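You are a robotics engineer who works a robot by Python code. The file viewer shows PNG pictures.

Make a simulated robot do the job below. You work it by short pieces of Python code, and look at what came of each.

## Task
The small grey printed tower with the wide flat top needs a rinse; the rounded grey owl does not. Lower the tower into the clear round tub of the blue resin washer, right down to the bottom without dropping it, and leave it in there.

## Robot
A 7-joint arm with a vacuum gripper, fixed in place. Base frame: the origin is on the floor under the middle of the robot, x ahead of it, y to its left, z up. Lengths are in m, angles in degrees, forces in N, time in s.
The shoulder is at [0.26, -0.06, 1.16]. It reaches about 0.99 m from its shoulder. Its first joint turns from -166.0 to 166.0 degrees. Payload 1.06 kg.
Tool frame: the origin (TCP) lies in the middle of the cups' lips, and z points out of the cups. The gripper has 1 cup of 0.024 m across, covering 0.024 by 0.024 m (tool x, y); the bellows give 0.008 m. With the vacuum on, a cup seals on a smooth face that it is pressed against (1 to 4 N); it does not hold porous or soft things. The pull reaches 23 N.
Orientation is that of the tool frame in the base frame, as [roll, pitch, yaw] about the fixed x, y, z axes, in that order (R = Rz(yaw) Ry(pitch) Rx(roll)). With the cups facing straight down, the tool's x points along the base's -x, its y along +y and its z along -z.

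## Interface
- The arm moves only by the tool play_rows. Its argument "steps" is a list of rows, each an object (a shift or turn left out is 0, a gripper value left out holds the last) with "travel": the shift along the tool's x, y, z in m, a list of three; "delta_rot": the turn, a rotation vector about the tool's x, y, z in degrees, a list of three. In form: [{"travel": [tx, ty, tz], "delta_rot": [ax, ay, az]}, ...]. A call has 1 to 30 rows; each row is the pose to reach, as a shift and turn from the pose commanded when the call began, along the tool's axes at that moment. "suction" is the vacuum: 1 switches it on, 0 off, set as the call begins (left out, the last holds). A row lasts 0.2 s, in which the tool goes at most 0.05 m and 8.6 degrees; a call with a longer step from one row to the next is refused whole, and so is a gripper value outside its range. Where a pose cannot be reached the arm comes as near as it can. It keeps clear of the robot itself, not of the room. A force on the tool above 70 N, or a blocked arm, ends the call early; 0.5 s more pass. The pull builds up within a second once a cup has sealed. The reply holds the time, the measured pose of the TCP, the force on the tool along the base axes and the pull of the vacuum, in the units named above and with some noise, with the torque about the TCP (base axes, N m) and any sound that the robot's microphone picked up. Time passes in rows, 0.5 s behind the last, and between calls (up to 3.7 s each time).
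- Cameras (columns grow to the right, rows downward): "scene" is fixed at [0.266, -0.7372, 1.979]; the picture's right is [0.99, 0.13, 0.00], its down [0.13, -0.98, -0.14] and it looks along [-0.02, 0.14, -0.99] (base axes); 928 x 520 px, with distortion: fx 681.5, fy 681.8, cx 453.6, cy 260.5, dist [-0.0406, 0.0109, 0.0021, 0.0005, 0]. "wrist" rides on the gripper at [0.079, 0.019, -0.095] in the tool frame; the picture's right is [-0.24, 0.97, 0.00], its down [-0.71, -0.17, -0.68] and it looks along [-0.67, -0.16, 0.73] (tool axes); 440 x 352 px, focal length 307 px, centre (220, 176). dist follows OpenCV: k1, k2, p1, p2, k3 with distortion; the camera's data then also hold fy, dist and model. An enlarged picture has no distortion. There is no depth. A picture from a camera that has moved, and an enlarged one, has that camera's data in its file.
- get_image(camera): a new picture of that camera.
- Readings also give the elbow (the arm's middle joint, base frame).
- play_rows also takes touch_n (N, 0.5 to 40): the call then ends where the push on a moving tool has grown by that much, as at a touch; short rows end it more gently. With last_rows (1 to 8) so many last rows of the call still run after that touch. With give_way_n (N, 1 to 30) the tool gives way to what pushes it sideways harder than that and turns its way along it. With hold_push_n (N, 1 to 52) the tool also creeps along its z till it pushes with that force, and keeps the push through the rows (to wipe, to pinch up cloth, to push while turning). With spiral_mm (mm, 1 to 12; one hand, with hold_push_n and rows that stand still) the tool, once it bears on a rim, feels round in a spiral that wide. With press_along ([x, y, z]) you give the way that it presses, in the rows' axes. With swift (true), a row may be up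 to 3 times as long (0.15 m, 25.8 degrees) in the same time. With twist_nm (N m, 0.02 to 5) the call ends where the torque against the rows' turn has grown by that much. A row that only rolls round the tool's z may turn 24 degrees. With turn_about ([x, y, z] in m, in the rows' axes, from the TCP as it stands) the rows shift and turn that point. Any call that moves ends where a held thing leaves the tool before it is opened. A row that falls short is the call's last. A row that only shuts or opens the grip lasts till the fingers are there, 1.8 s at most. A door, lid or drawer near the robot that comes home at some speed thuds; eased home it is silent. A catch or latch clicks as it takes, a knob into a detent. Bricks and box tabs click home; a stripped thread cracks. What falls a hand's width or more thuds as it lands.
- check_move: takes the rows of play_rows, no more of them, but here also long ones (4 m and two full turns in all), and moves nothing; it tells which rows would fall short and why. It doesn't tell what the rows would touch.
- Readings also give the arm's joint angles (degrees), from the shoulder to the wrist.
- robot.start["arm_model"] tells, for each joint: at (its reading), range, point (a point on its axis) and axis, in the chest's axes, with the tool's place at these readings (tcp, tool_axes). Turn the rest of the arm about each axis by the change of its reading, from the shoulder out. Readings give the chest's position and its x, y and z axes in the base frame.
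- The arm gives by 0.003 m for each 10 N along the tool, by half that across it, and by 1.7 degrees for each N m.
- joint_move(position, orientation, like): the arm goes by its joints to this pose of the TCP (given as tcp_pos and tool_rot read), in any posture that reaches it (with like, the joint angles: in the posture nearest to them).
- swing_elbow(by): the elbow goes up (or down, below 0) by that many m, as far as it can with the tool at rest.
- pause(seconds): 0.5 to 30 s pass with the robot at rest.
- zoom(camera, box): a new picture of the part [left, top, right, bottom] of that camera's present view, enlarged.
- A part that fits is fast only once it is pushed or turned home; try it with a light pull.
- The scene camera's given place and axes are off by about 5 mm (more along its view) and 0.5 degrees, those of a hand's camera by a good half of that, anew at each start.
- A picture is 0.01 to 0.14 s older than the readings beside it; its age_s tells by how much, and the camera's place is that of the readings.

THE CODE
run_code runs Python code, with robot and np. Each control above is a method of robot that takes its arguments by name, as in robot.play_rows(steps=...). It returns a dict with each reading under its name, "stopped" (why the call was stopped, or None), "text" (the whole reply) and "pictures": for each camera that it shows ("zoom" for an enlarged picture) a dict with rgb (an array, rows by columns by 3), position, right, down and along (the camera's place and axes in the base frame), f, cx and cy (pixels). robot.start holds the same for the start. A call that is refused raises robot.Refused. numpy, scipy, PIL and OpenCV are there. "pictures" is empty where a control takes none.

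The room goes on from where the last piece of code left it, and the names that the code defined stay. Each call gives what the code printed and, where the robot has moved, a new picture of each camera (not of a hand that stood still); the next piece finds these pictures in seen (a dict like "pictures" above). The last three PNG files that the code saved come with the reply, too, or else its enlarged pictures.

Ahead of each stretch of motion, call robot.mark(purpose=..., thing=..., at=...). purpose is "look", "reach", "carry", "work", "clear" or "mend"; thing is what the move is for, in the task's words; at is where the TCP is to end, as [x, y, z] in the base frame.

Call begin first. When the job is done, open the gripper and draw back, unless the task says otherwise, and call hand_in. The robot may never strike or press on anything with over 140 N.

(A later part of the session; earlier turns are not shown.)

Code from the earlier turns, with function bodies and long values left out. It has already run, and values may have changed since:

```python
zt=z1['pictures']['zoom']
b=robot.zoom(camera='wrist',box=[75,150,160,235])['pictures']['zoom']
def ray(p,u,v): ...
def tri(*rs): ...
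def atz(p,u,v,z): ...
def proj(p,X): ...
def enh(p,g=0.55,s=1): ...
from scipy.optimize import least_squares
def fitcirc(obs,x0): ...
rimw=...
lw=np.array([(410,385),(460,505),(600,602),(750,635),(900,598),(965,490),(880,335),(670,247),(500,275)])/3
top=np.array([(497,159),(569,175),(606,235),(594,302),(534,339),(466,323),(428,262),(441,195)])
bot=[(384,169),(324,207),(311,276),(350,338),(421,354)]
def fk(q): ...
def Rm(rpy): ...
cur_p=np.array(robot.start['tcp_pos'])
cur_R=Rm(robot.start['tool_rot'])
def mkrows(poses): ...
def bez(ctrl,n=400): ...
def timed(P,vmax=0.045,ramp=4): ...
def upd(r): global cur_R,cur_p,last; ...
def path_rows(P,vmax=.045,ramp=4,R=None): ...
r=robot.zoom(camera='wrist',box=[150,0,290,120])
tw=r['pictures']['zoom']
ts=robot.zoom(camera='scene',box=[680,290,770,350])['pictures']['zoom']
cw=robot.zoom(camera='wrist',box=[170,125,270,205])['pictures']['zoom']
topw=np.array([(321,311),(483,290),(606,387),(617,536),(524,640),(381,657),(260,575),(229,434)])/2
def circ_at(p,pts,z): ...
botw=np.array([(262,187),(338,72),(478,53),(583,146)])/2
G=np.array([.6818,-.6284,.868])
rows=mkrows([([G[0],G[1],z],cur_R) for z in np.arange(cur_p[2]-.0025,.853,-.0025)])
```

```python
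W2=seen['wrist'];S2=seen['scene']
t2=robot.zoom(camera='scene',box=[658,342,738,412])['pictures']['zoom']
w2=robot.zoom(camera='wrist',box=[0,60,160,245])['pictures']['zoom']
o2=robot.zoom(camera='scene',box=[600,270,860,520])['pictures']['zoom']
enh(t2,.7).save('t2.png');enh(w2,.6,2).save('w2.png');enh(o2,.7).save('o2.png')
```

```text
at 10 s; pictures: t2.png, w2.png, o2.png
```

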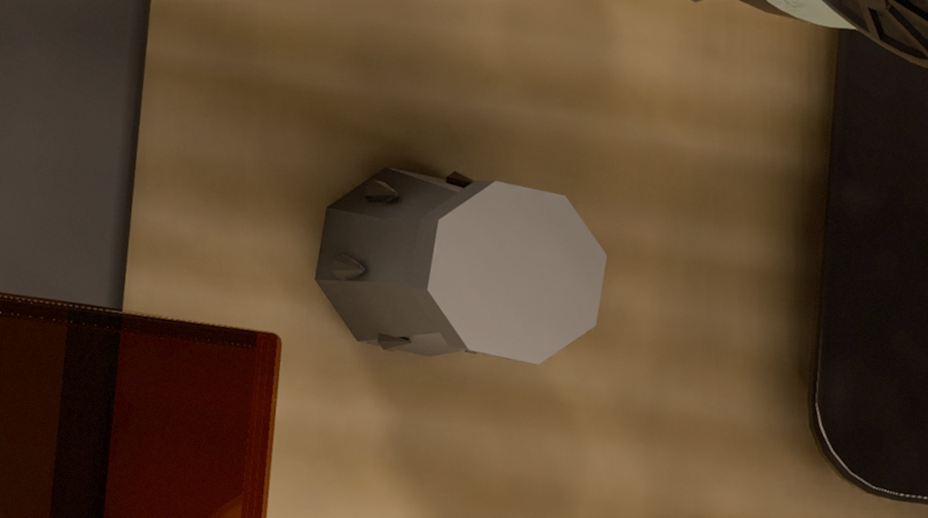

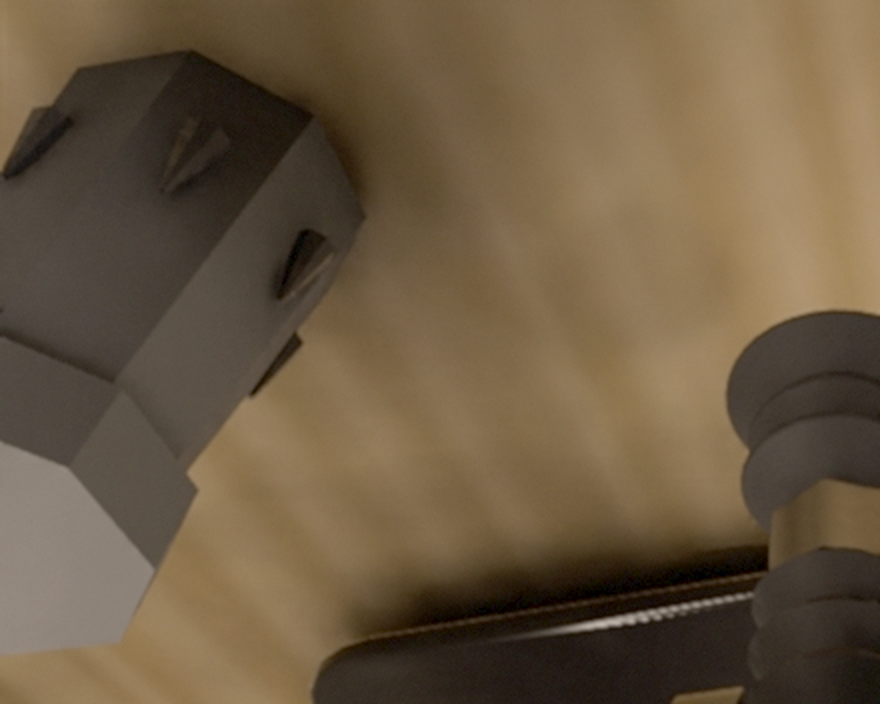

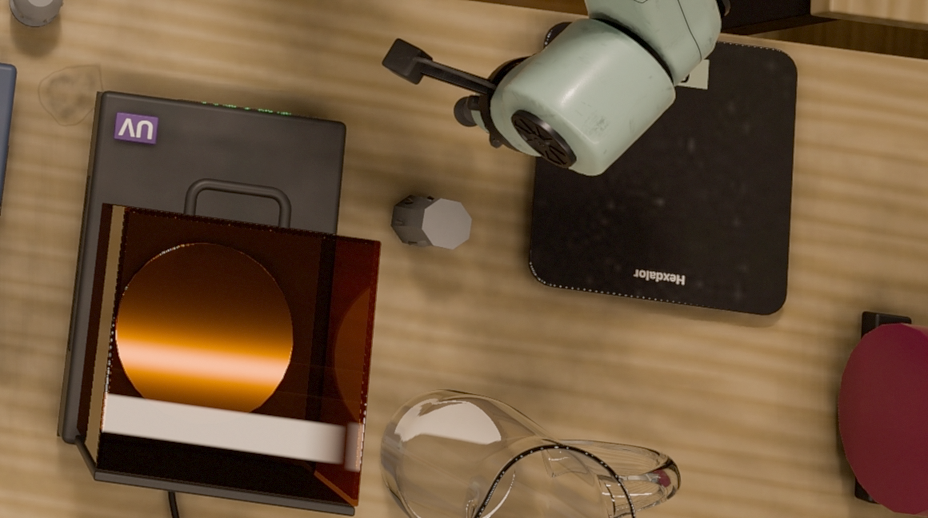

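```python
top2=np.array([(495,181),(565,195),(606,256),(597,325),(539,364),(468,350),(428,290),(438,220)])
for z in [.862,.867,.872]:
    Q=np.array([atz(t2,*t,z) for t in top2]);D=Q.mean(0);print(z,D.round(4),np.linalg.norm(Q-D,axis=1).mean().round(5))
for s,w in [((495,181),(69,466)),((565,195),(155,569)),((606,256),(122,642))]:
    print('top',tri(ray(t2,*s),ray(w2,w[0]/2,w[1]/2)))
for s,w in [((315,279),(78,68)),((327,208),(190,50)),((386,167),(314,116))]:
    print('bot',tri(ray(t2,*s),ray(w2,w[0]/2,w[1]/2)))
for z in [.862,.865,.868,.871]:
    P=np.array([atz(w2,w[0]/2,w[1]/2,z) for w in [(69,466),(155,569),(122,642)]]);print(z,P.round(4).tolist(),circ_at(w2,np.array([(69,466),(155,569),(122,642)])/2,z))
for z in [.795,.80,.805]:
    print(z,circ_at(w2,np.array([(78,68),(190,50),(314,116),(365,215)])/2,z))
# hood
for z in [.84,.85,.86]: print('hood base',atz(o2,335,237,z).round(3),atz(o2,103,204,z).round(3))
for z in [.97,.98,1.0,1.02]: print('hood top',atz(o2,380,241,z).round(3),atz(o2,124,206,z).round(3))
print('cam body',[atz(o2,*p,.96).round(3) for p in [(382,62),(398,38),(432,57),(415,85)]],cur_p)
print('jug',[atz(o2,*p,z).round(3) for p,z in [((450,390),.86),((381,450),.86),((540,440),1.0),((540,440),.95)]])
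```

```text
0.862 [ 0.6763 -0.7214  0.862 ] 0.02029
0.867 [ 0.6744 -0.7215  0.867 ] 0.0202
0.872 [ 0.6726 -0.7215  0.872 ] 0.02011
top (array([ 0.6662, -0.7029,  0.8672]), [0.0017, 0.0017])
top (array([ 0.6817, -0.704 ,  0.8673]), [0.0017, 0.0017])
top (array([ 0.692, -0.716,  0.867]), [0.0015, 0.0015])
bot (array([ 0.6512, -0.7282,  0.7984]), [0.0019, 0.0019])
bot (array([ 0.6524, -0.7116,  0.7987]), [0.0019, 0.0019])
bot (array([ 0.6653, -0.7005,  0.7984]), [0.0019, 0.0019])
0.862 [[0.668, -0.7086, 0.862], [0.6845, -0.71, 0.862], [0.6954, -0.7224, 0.862]] [ 0.6744 -0.73    0.0223]
0.865 [[0.6658, -0.7052, 0.865], [0.6817, -0.7066, 0.865], [0.6923, -0.7185, 0.865]] [ 0.672  -0.7259  0.0216]
0.868 [[0.6636, -0.7019, 0.868], [0.679, -0.7032, 0.868], [0.6891, -0.7147, 0.868]] [ 0.6696 -0.7218  0.0208]
0.871 [[0.6615, -0.6985, 0.871], [0.6762, -0.6998, 0.871], [0.686, -0.7109, 0.871]] [ 0.6672 -0.7177  0.02  ]
0.795 [ 0.6715 -0.7236  0.0223]
0.8 [ 0.6694 -0.7199  0.0216]
0.805 [ 0.6672 -0.7163  0.0209]
hood base [ 0.596 -0.743  0.84 ] [ 0.408 -0.742  0.84 ]
hood base [ 0.593 -0.743  0.85 ] [ 0.406 -0.742  0.85 ]
hood base [ 0.59  -0.743  0.86 ] [ 0.405 -0.742  0.86 ]
hood top [ 0.59  -0.741  0.97 ] [ 0.407 -0.741  0.97 ]
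hood top [ 0.587 -0.741  0.98 ] [ 0.405 -0.741  0.98 ]
hood top [ 0.581 -0.741  1.   ] [ 0.402 -0.741  1.   ]
hood top [ 0.574 -0.741  1.02 ] [ 0.4   -0.741  1.02 ]
cam body [array([ 0.583, -0.612,  0.96 ]), array([ 0.594, -0.593,  0.96 ]), array([ 0.619, -0.604,  0.96 ]), array([ 0.609, -0.626,  0.96 ])] [ 0.6831 -0.6306  0.8557]
jug [array([ 0.69 , -0.848,  0.86 ]), array([ 0.641, -0.901,  0.86 ]), array([ 0.7  , -0.859,  1.   ]), array([ 0.722, -0.865,  0.95 ])]
at 10 s; pictures: none, as the robot has not moved
```

```python
G=np.array([.6695,-.7202,.868]);RG=Rm([180,0,160])
rows=path_rows(bez([cur_p,cur_p+[0,-.005,.06],G+[0,0,.075],G+[0,0,.028]]),vmax=.025,ramp=2,R=RG)
print(len(rows),robot.check_move(steps=rows)['text'])
robot.mark(purpose='mend',thing='small grey printed tower',at=(G+[0,0,.028]).tolist())
upd(robot.play_rows(steps=rows,suction=0))
w3=robot.zoom(camera='wrist',box=[140,50,300,190])['pictures']['zoom']
t3=robot.zoom(camera='scene',box=[658,342,738,412])['pictures']['zoom']
enh(t3,.7).save('t3.png');enh(w3,.6,2).save('w3.png')
```

```text
8 every row is in reach
t: 11.8
tcp_pos: [0.6691, -0.7184, 0.8939]
tool_rot: [-179.7, 0.4, 160.1]
force: [0.2, 0.6, 0.1]
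wrist_torque: [0.01, -0.02, 0.01]
pull: 0.1
joint angles: [56.9, 78.1, 12.8, 36.6, -13.9, 65.6, -28.6]
elbow: [0.4942, -0.4032, 1.2083]
joints allow a turn about the tool's z of: [210.0, -160.0]
chest position: [0.2616, -0.0027, 1.1591]
chest axes: [[1.0, -0.0001, -0.0011], [0.0001, 1.0, 0.0015], [0.0011, -0.0015, 1.0]]
at 12 s; pictures: scene, wrist, t3.png, w3.png
```

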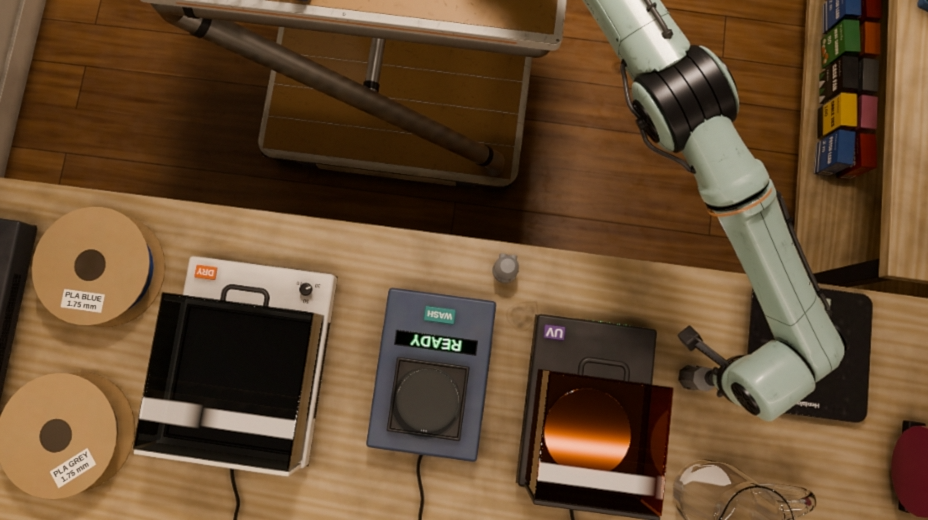

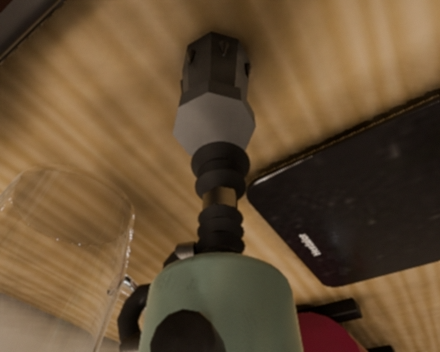

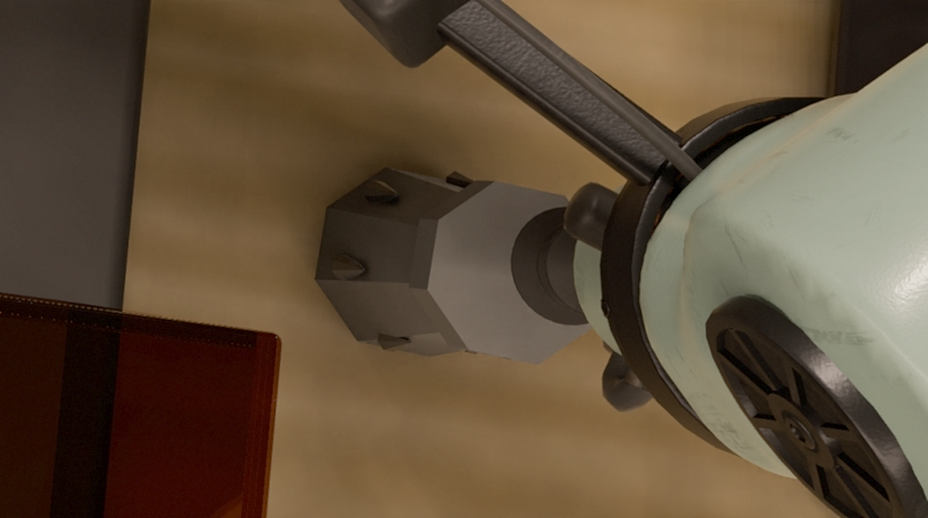

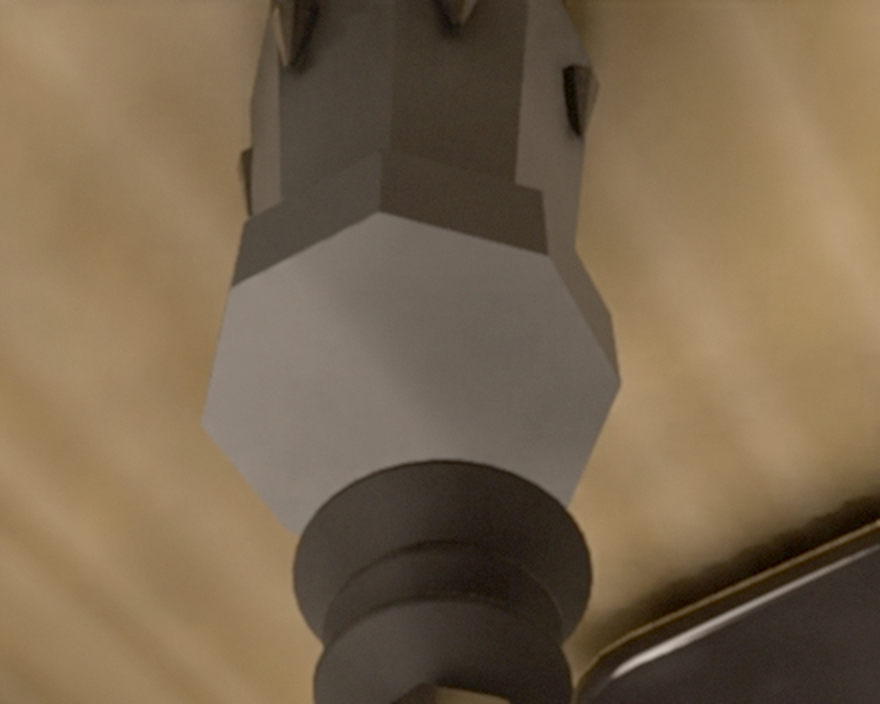

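```python
pts=np.array([(202,422),(231,288),(379,211),(548,255),(621,382)])/2
cc=circ_at(w3,pts,.8675);print(cc)
G=np.array([cc[0]-.0005,cc[1]+.0003,.8675])
assert np.linalg.norm(G[:2]-cur_p[:2])<.006
robot.mark(purpose='reach',thing='small grey printed tower',at=G.tolist())
zs=np.arange(cur_p[2]-.004,.856,-.003)
rows=mkrows([([*(cur_p[:2]+(G[:2]-cur_p[:2])*min(1,(i+1)/4)),z],cur_R) for i,z in enumerate(zs)])
upd(robot.play_rows(steps=rows,suction=1,touch_n=2.5));
```

```text
[ 0.6693 -0.7217  0.02  ]
t: 14.3
tcp_pos: [0.6672, -0.7214, 0.8694]
tool_rot: [-179.7, 0.3, 160.1]
force: [0.3, -0.7, 0.4]
wrist_torque: [-0.01, 0.02, 0.0]
pull: 23.1
joint angles: [56.9, 81.9, 13.6, 32.4, -14.8, 66.1, -29.1]
elbow: [0.4932, -0.4004, 1.1809]
joints allow a turn about the tool's z of: [210.0, -150.0]
chest position: [0.2607, -0.0009, 1.1593]
chest axes: [[1.0, 0.0, -0.0008], [0.0, 1.0, 0.0007], [0.0008, -0.0007, 1.0]]
stopped in row 10: the force on the tool changed by as much as was asked; the commanded pose now lies on the row's line, as far along as the tool got
at 14 s; pictures: scene, wrist
```

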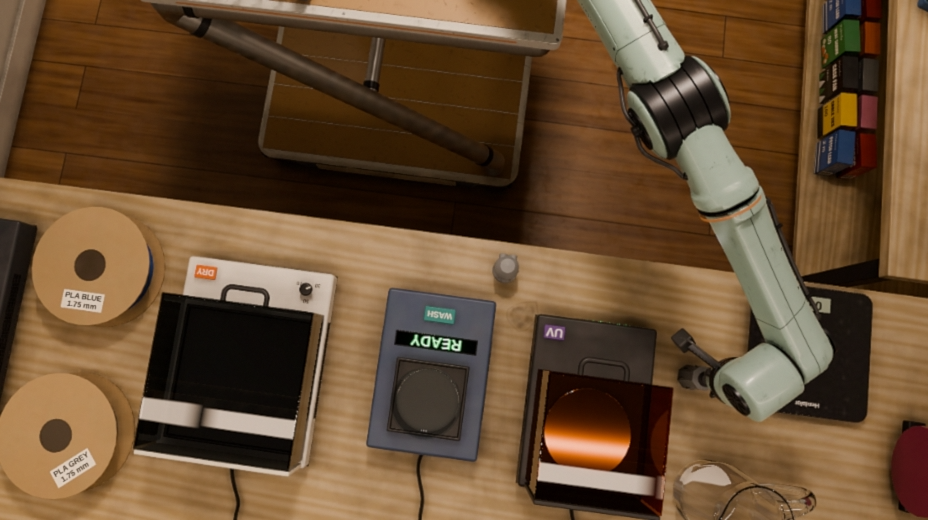

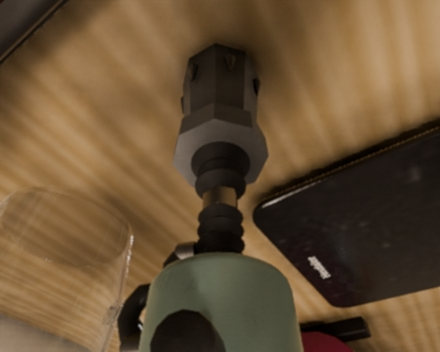

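```python
Zgrab=cur_p[2]
T=np.array([.232,-.811,1.06])
P=bez([cur_p,cur_p+[0,0,.15],[.68,-.66,1.16],[.40,-.64,1.13],[.232,-.78,1.15],T])
def boxd(P,lo,hi):
    B=P-[0,0,.07];d=np.maximum(0,np.maximum(np.array(lo)-B,B-np.array(hi)))
    return np.hypot(np.maximum(0,np.hypot(d[:,0],d[:,1])-.025),d[:,2]).min()
cl=boxd(P,[.40,-.93,0],[.59,-.74,1.0]),boxd(P,[.45,-.74,0],[.56,-.70,1.0]);print(cl,P[:,2].max())
assert min(cl)>.03
rows=path_rows(P,vmax=.035,ramp=4,R=RG)
ck=robot.check_move(steps=rows)['text'];print(len(rows),ck)
assert 'every row' in ck
robot.mark(purpose='carry',thing='small grey printed tower',at=[.232,-.811,.93])
upd(robot.play_rows(steps=rows,suction=1))
w4=robot.zoom(camera='wrist',box=[70,0,370,240])['pictures']['zoom']
t4=robot.zoom(camera='scene',box=[350,320,510,470])['pictures']['zoom']
enh(t4,.7).save('t4.png');enh(w4,.55,3).save('w4.png')
```

```text
(np.float64(0.027055895930102235), np.float64(0.014265044971627)) 1.1267979601369766
Traceback (most recent call last):
  File "code14", line 8, in <module>
    assert min(cl)>.03
           ^^^^^^^^^^^
AssertionError
at 14 s; pictures: none, as the robot has not moved
```

```python
P=bez([cur_p,cur_p+[0,0,.17],[.70,-.63,1.18],[.40,-.61,1.14],[.232,-.78,1.15],T])
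cl=boxd(P,[.40,-.93,0],[.59,-.74,1.0]),boxd(P,[.45,-.74,0],[.56,-.70,1.0]);print(cl,P[:,2].max())
assert cl[0]>.035 and cl[1]>.02
rows=path_rows(P,vmax=.035,ramp=4,R=RG)
ck=robot.check_move(steps=rows)['text'];print(len(rows),ck)
assert 'every row' in ck
robot.mark(purpose='carry',thing='small grey printed tower',at=[.232,-.811,.93])
upd(robot.play_rows(steps=rows,suction=1))
w4=robot.zoom(camera='wrist',box=[70,0,370,240])['pictures']['zoom']
t4=robot.zoom(camera='scene',box=[350,320,510,470])['pictures']['zoom']
enh(t4,.7).save('t4.png');enh(w4,.55,3).save('w4.png')
```

```text
(np.float64(0.0453923799600975), np.float64(0.03435471818478971)) 1.135269802387355
24 every row is in reach
t: 20.1
tcp_pos: [0.2345, -0.8079, 1.0581]
tool_rot: [-180.0, 0.1, 160.1]
force: [0.4, -0.6, -0.5]
wrist_torque: [0.0, -0.01, 0.05]
pull: 23.1
joint angles: [90.7, 60.6, 10.0, 47.4, -8.9, 72.5, -63.2]
elbow: [0.2633, -0.4387, 1.3268]
joints allow a turn about the tool's z of: [250.0, -120.0]
chest position: [0.2605, -0.0011, 1.1594]
chest axes: [[1.0, 0.0, -0.0006], [0.0, 1.0, 0.0009], [0.0006, -0.0009, 1.0]]
at 20 s; pictures: scene, wrist, t4.png, w4.png
```

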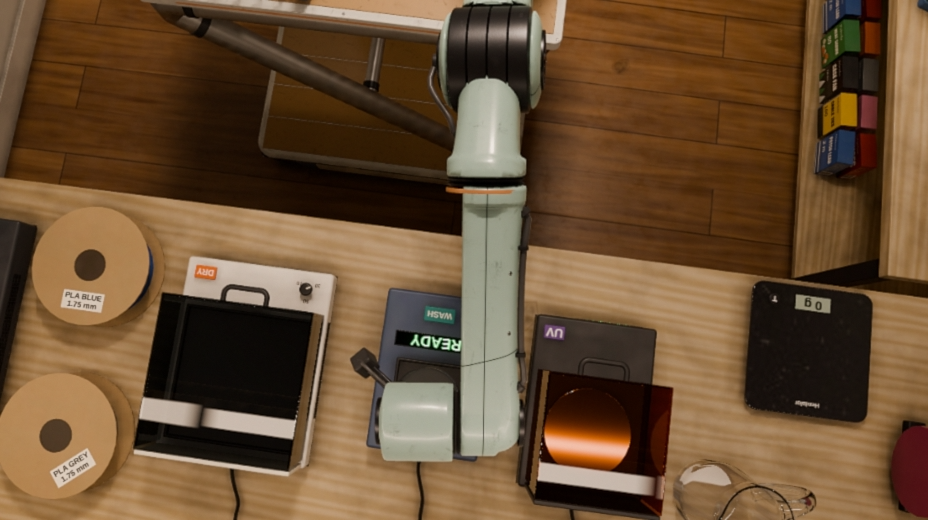

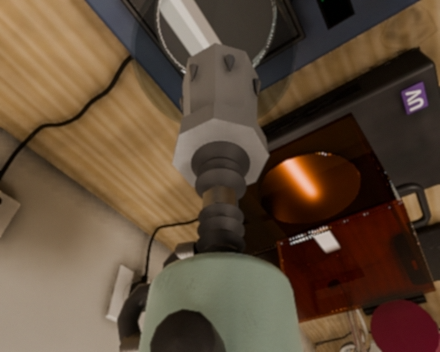

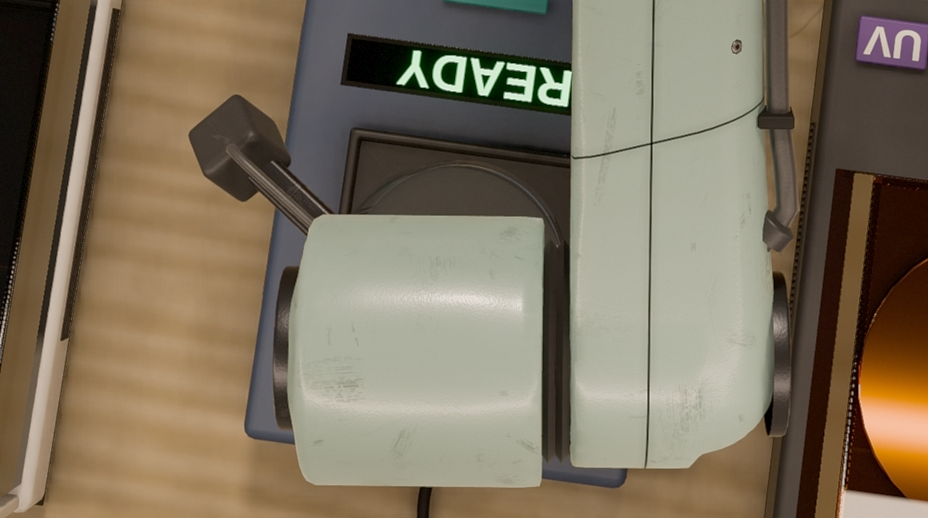

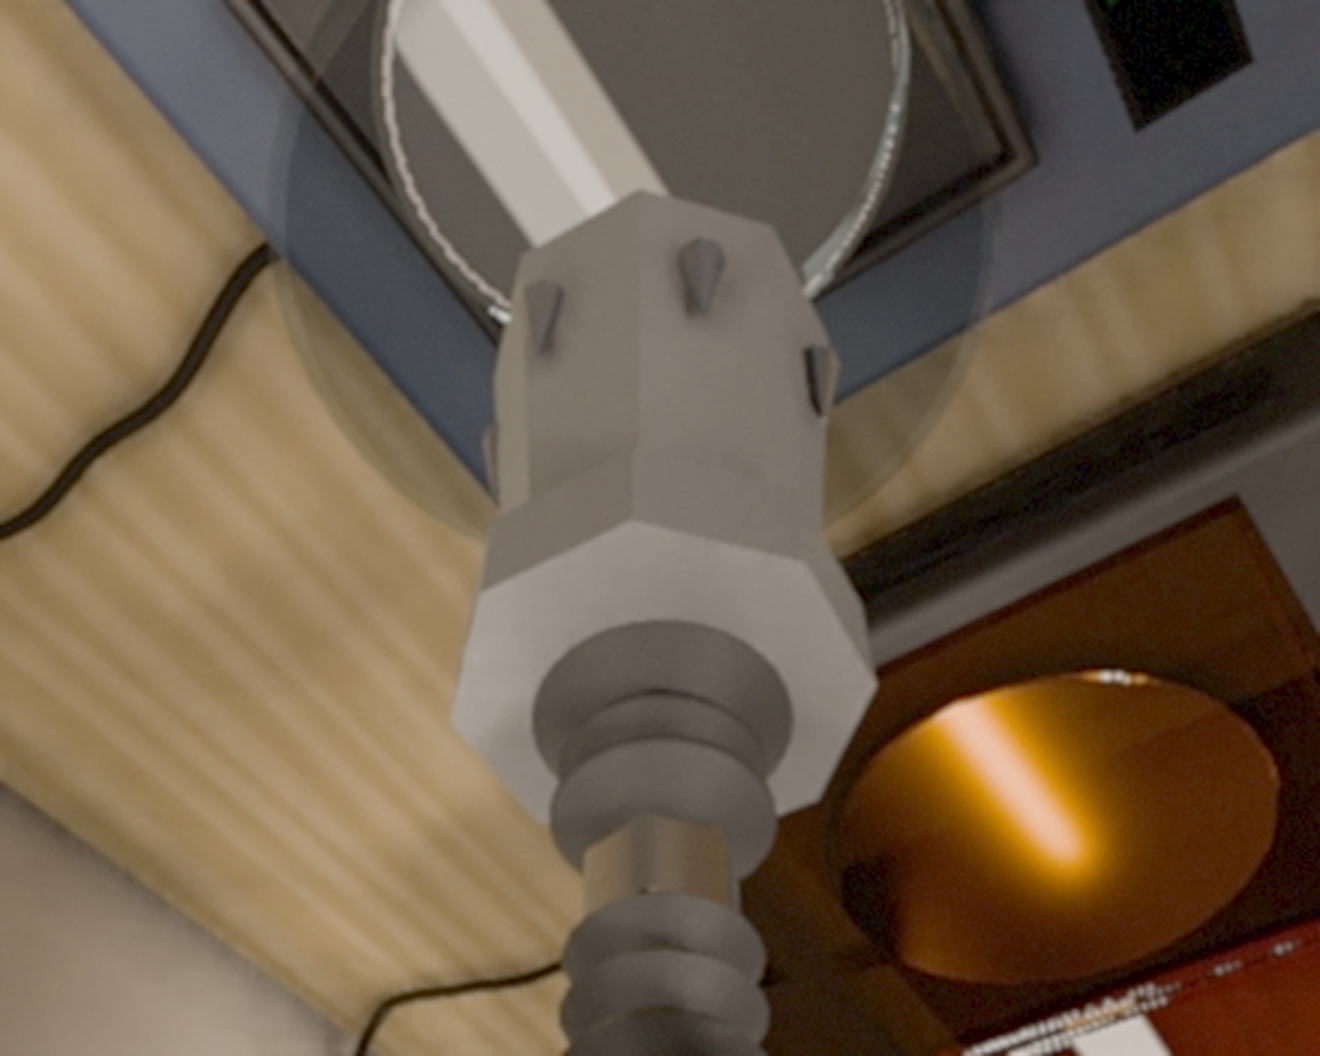

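```python
rim4=np.array([(310,15),(277,110),(268,220),(290,350),(360,470),(460,545),(850,535),(940,440),(990,320),(1000,210)])/3
for z in [.955,.96,.965]: print(z,circ_at(w4,rim4,z))
print(fitcirc([(b,rimw),(w4,rim4)],[.235,-.81,.96,.05]))
liq4=np.array([(395,10),(386,100),(410,200),(480,295),(830,275),(880,180),(900,70)])/3
print(fitcirc([(b,lw),(w4,liq4)],[.235,-.81,.885,.05]))
print(tri(ray(b,381,177),ray(w4,1037/3,165/3)),cur_p)
```

```text
0.955 [ 0.2369 -0.8137  0.0547]
0.96 [ 0.2351 -0.8124  0.0533]
0.965 [ 0.2333 -0.8111  0.0519]
(array([ 0.234 , -0.812 ,  0.9625,  0.0517]), np.float64(0.0025))
(array([ 0.2346, -0.8114,  0.8862,  0.0479]), np.float64(0.0014))
(array([ 0.2925, -0.7528,  0.8655]), [0.0006, 0.0006]) [ 0.2345 -0.8079  1.0581]
at 20 s; pictures: none, as the robot has not moved
```

```python
TC=np.array([.2338,-.811])
robot.mark(purpose='carry',thing='small grey printed tower',at=[*TC,.93])
r=upd(robot.play_rows(steps=path_rows(bez([cur_p,[*TC,1.02],[*TC,.965]]),vmax=.018,ramp=2),suction=1))
assert r['stopped'] is None and r['pull']>15 and np.linalg.norm(r['force'])<3
rows=mkrows([([cur_p[0],cur_p[1],z],cur_R) for z in np.arange(cur_p[2]-.003,.915,-.003)])
upd(robot.play_rows(steps=rows,suction=1,touch_n=2.5))
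w5=robot.zoom(camera='wrist',box=[40,0,400,288])['pictures']['zoom'];enh(w5,.55,3).save('w5.png')
```

```text
t: 21.8
tcp_pos: [0.2345, -0.8136, 0.964]
tool_rot: [-180.0, 0.1, 160.1]
force: [-0.7, -0.2, -0.8]
wrist_torque: [0.0, -0.01, 0.02]
pull: 22.6
joint angles: [90.4, 67.4, 9.3, 48.0, -9.2, 65.1, -63.1]
elbow: [0.2636, -0.4567, 1.2839]
joints allow a turn about the tool's z of: [250.0, -130.0]
chest position: [0.2605, -0.0012, 1.1594]
chest axes: [[1.0, 0.0, -0.0006], [0.0, 1.0, 0.0009], [0.0006, -0.0009, 1.0]]
t: 24.6
tcp_pos: [0.2348, -0.8139, 0.9382]
tool_rot: [-180.0, 0.1, 160.1]
force: [0.5, -0.6, 0.6]
wrist_torque: [0.0, 0.01, -0.04]
pull: 23.2
joint angles: [90.4, 69.4, 9.0, 48.1, -9.2, 63.0, -63.1]
elbow: [0.2614, -0.4596, 1.2728]
joints allow a turn about the tool's z of: [250.0, -130.0]
chest position: [0.2605, -0.0011, 1.1594]
chest axes: [[1.0, 0.0, -0.0006], [0.0, 1.0, 0.0009], [0.0006, -0.0009, 1.0]]
stopped in row 11: the force on the tool changed by as much as was asked; the commanded pose now lies on the row's line, as far along as the tool got
at 25 s; pictures: scene, wrist, w5.png
```

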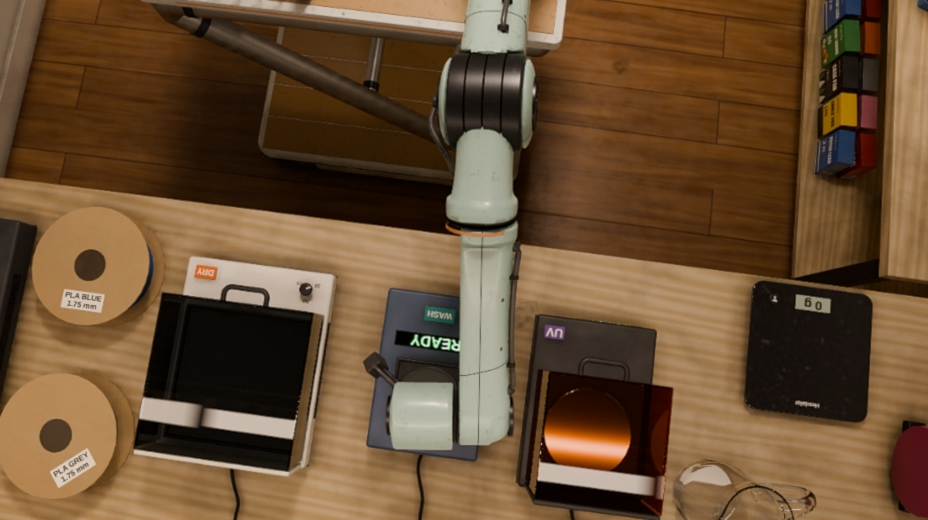

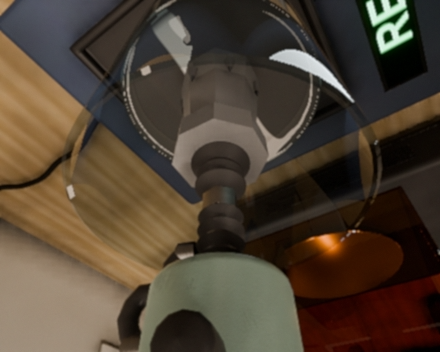

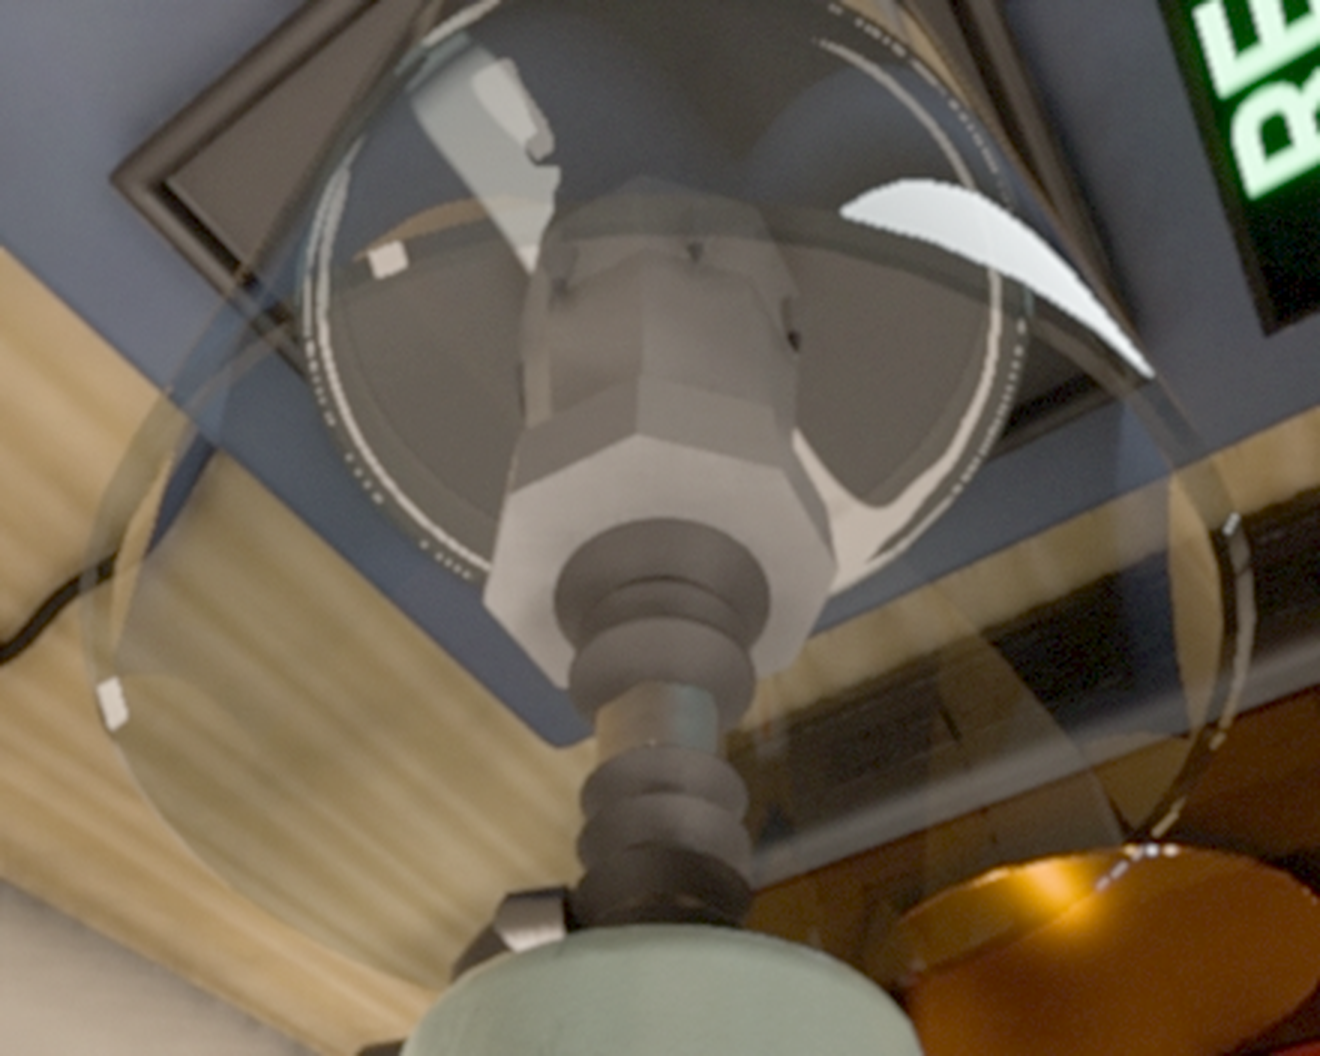

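```python
def zfit(p,pts,cx,cy,R):
    s=least_squares(lambda z:[np.hypot(*(atz(p,*t,z[0])[:2]-[cx,cy]))-R for t in pts],[.865]);return s.x.round(4),s.fun.round(4)
print('inner floor',zfit(b,np.array([(640,162),(540,180),(770,178),(900,240)])/3,.2346,-.8114,.0479))
print('outer base',zfit(b,np.array([(660,140),(540,163),(800,162),(930,245)])/3,.2346,-.8114,.0512))
print('tower foot',cur_p[2]-(Zgrab-.7985))
upd(robot.pause(seconds=0.6));
```

```text
inner floor (array([0.8631]), array([-0.0001,  0.0011, -0.0005, -0.0001]))
outer base (array([0.8616]), array([ 0.0002,  0.    ,  0.0006, -0.001 ]))
tower foot 0.8673000000000001
t: 25.2
tcp_pos: [0.2348, -0.8139, 0.9382]
tool_rot: [-180.0, 0.1, 160.1]
force: [-0.1, -0.4, -0.3]
mean force: [0.24, 0.17, 0.31]
wrist_torque: [0.01, -0.01, 0.02]
pull: 23.3
joint angles: [90.4, 69.4, 9.0, 48.1, -9.2, 63.0, -63.1]
elbow: [0.2614, -0.4596, 1.2728]
chest position: [0.2605, -0.0011, 1.1594]
chest axes: [[1.0, 0.0, -0.0006], [0.0, 1.0, 0.0009], [0.0006, -0.0009, 1.0]]
at 25 s; pictures: scene, wrist
```

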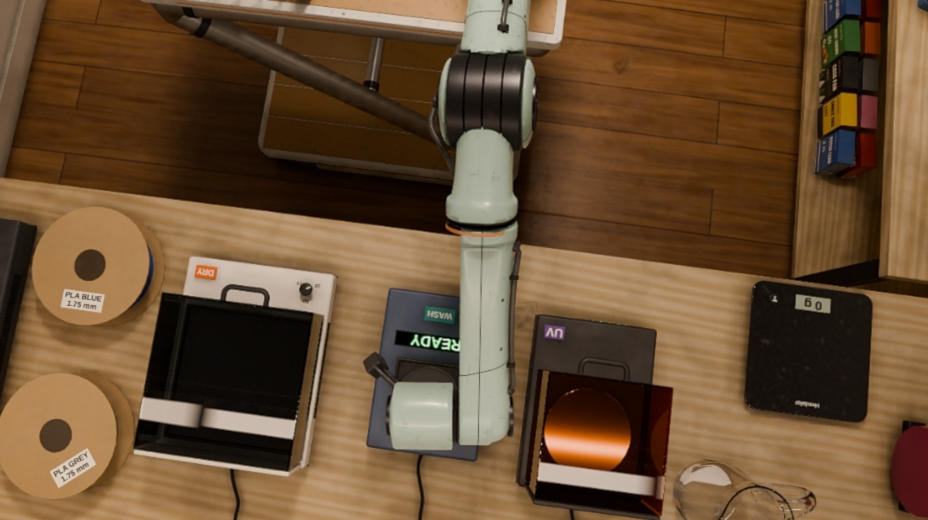

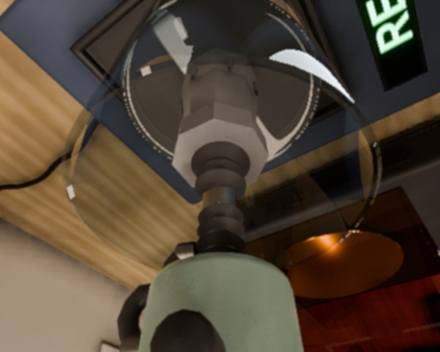

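```python
E=np.array([.235,-.60,1.15])
robot.mark(purpose='clear',thing='small grey printed tower',at=E.tolist())
r=upd(robot.play_rows(steps=[{'travel':[0,0,0]}]*2,suction=0))
assert r['pull']<1.0
P=np.r_[bez([cur_p,cur_p+[0,0,.06]]),bez([cur_p+[0,0,.06],cur_p+[0,0,.18],E])[1:]]
rows=path_rows(P,vmax=.035,ramp=5)
assert 'every row' in robot.check_move(steps=rows)['text']
upd(robot.play_rows(steps=rows,suction=0))
t6=robot.zoom(camera='scene',box=[350,300,510,470])['pictures']['zoom'];enh(t6,.7).save('t6.png')
t7=robot.zoom(camera='scene',box=[380,352,476,448])['pictures']['zoom'];enh(t7,.6).save('t7.png')
```

```text
t: 26.2
tcp_pos: [0.2343, -0.8142, 0.9379]
tool_rot: [179.9, 0.0, 160.1]
force: [-0.9, -0.5, -0.2]
mean force: [0.04, 0.09, 0.14]
wrist_torque: [-0.01, 0.0, -0.02]
pull: 0.1
joint angles: [90.4, 69.3, 9.0, 48.3, -9.2, 62.9, -63.1]
elbow: [0.2628, -0.46, 1.2712]
joints allow a turn about the tool's z of: [250.0, -130.0]
chest position: [0.2606, -0.0018, 1.159]
chest axes: [[1.0, 0.0, -0.0007], [0.0, 1.0, 0.0017], [0.0007, -0.0017, 1.0]]
t: 29.5
tcp_pos: [0.2346, -0.5982, 1.1504]
tool_rot: [-180.0, 0.1, 160.1]
force: [-0.6, -0.3, 0.2]
wrist_torque: [-0.03, 0.0, -0.04]
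pull: 0.0
joint angles: [88.6, 24.2, 3.8, 99.7, -1.7, 56.0, -64.4]
elbow: [0.2644, -0.261, 1.5225]
joints allow a turn about the tool's z of: [280.0, -160.0]
chest position: [0.2606, -0.0011, 1.1595]
chest axes: [[1.0, 0.0, -0.0007], [0.0, 1.0, 0.0011], [0.0007, -0.0011, 1.0]]
at 30 s; pictures: scene, wrist, t6.png, t7.png
```

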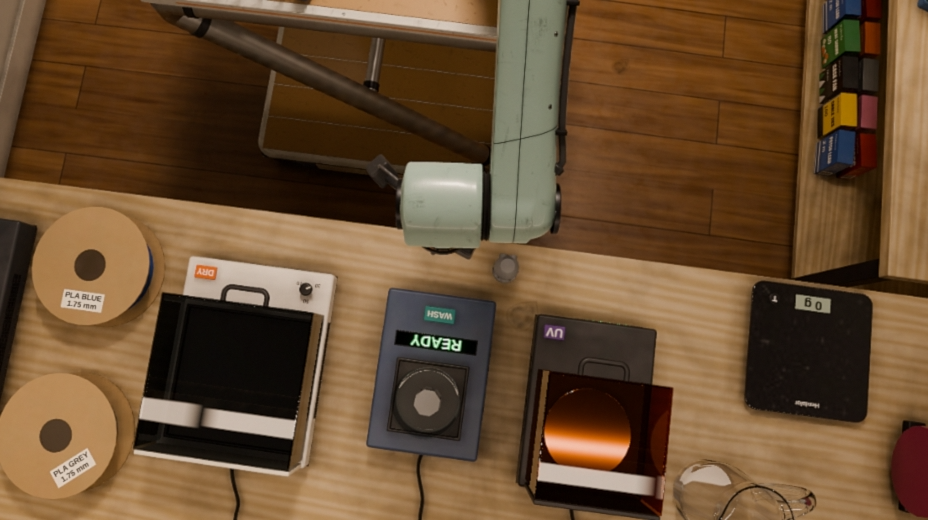

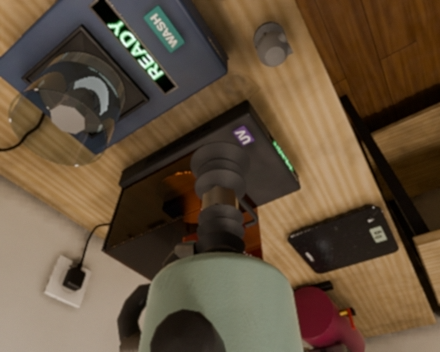

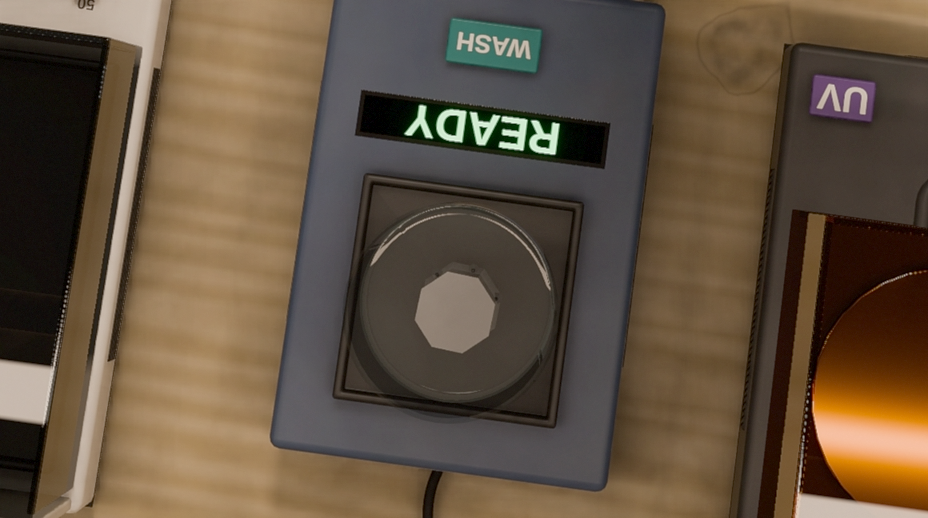

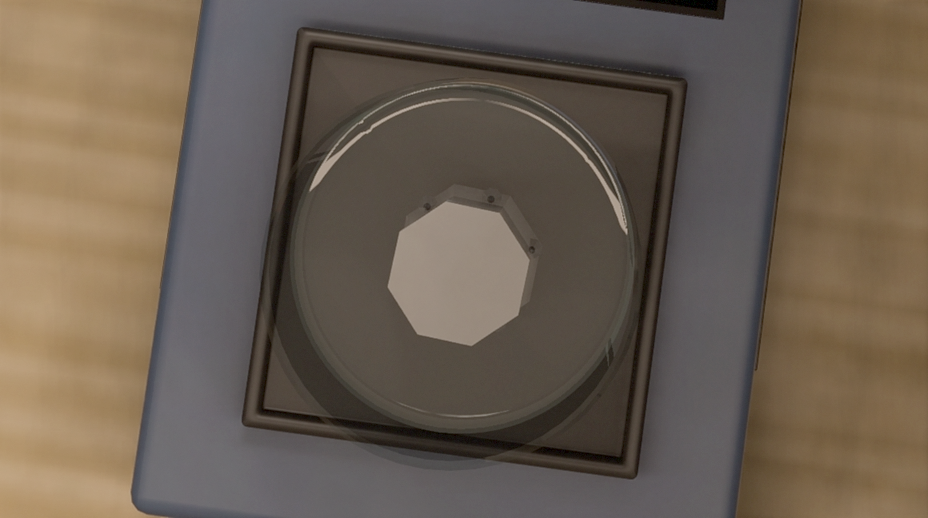

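Request:
hand_in()

```text
Handed in.
```

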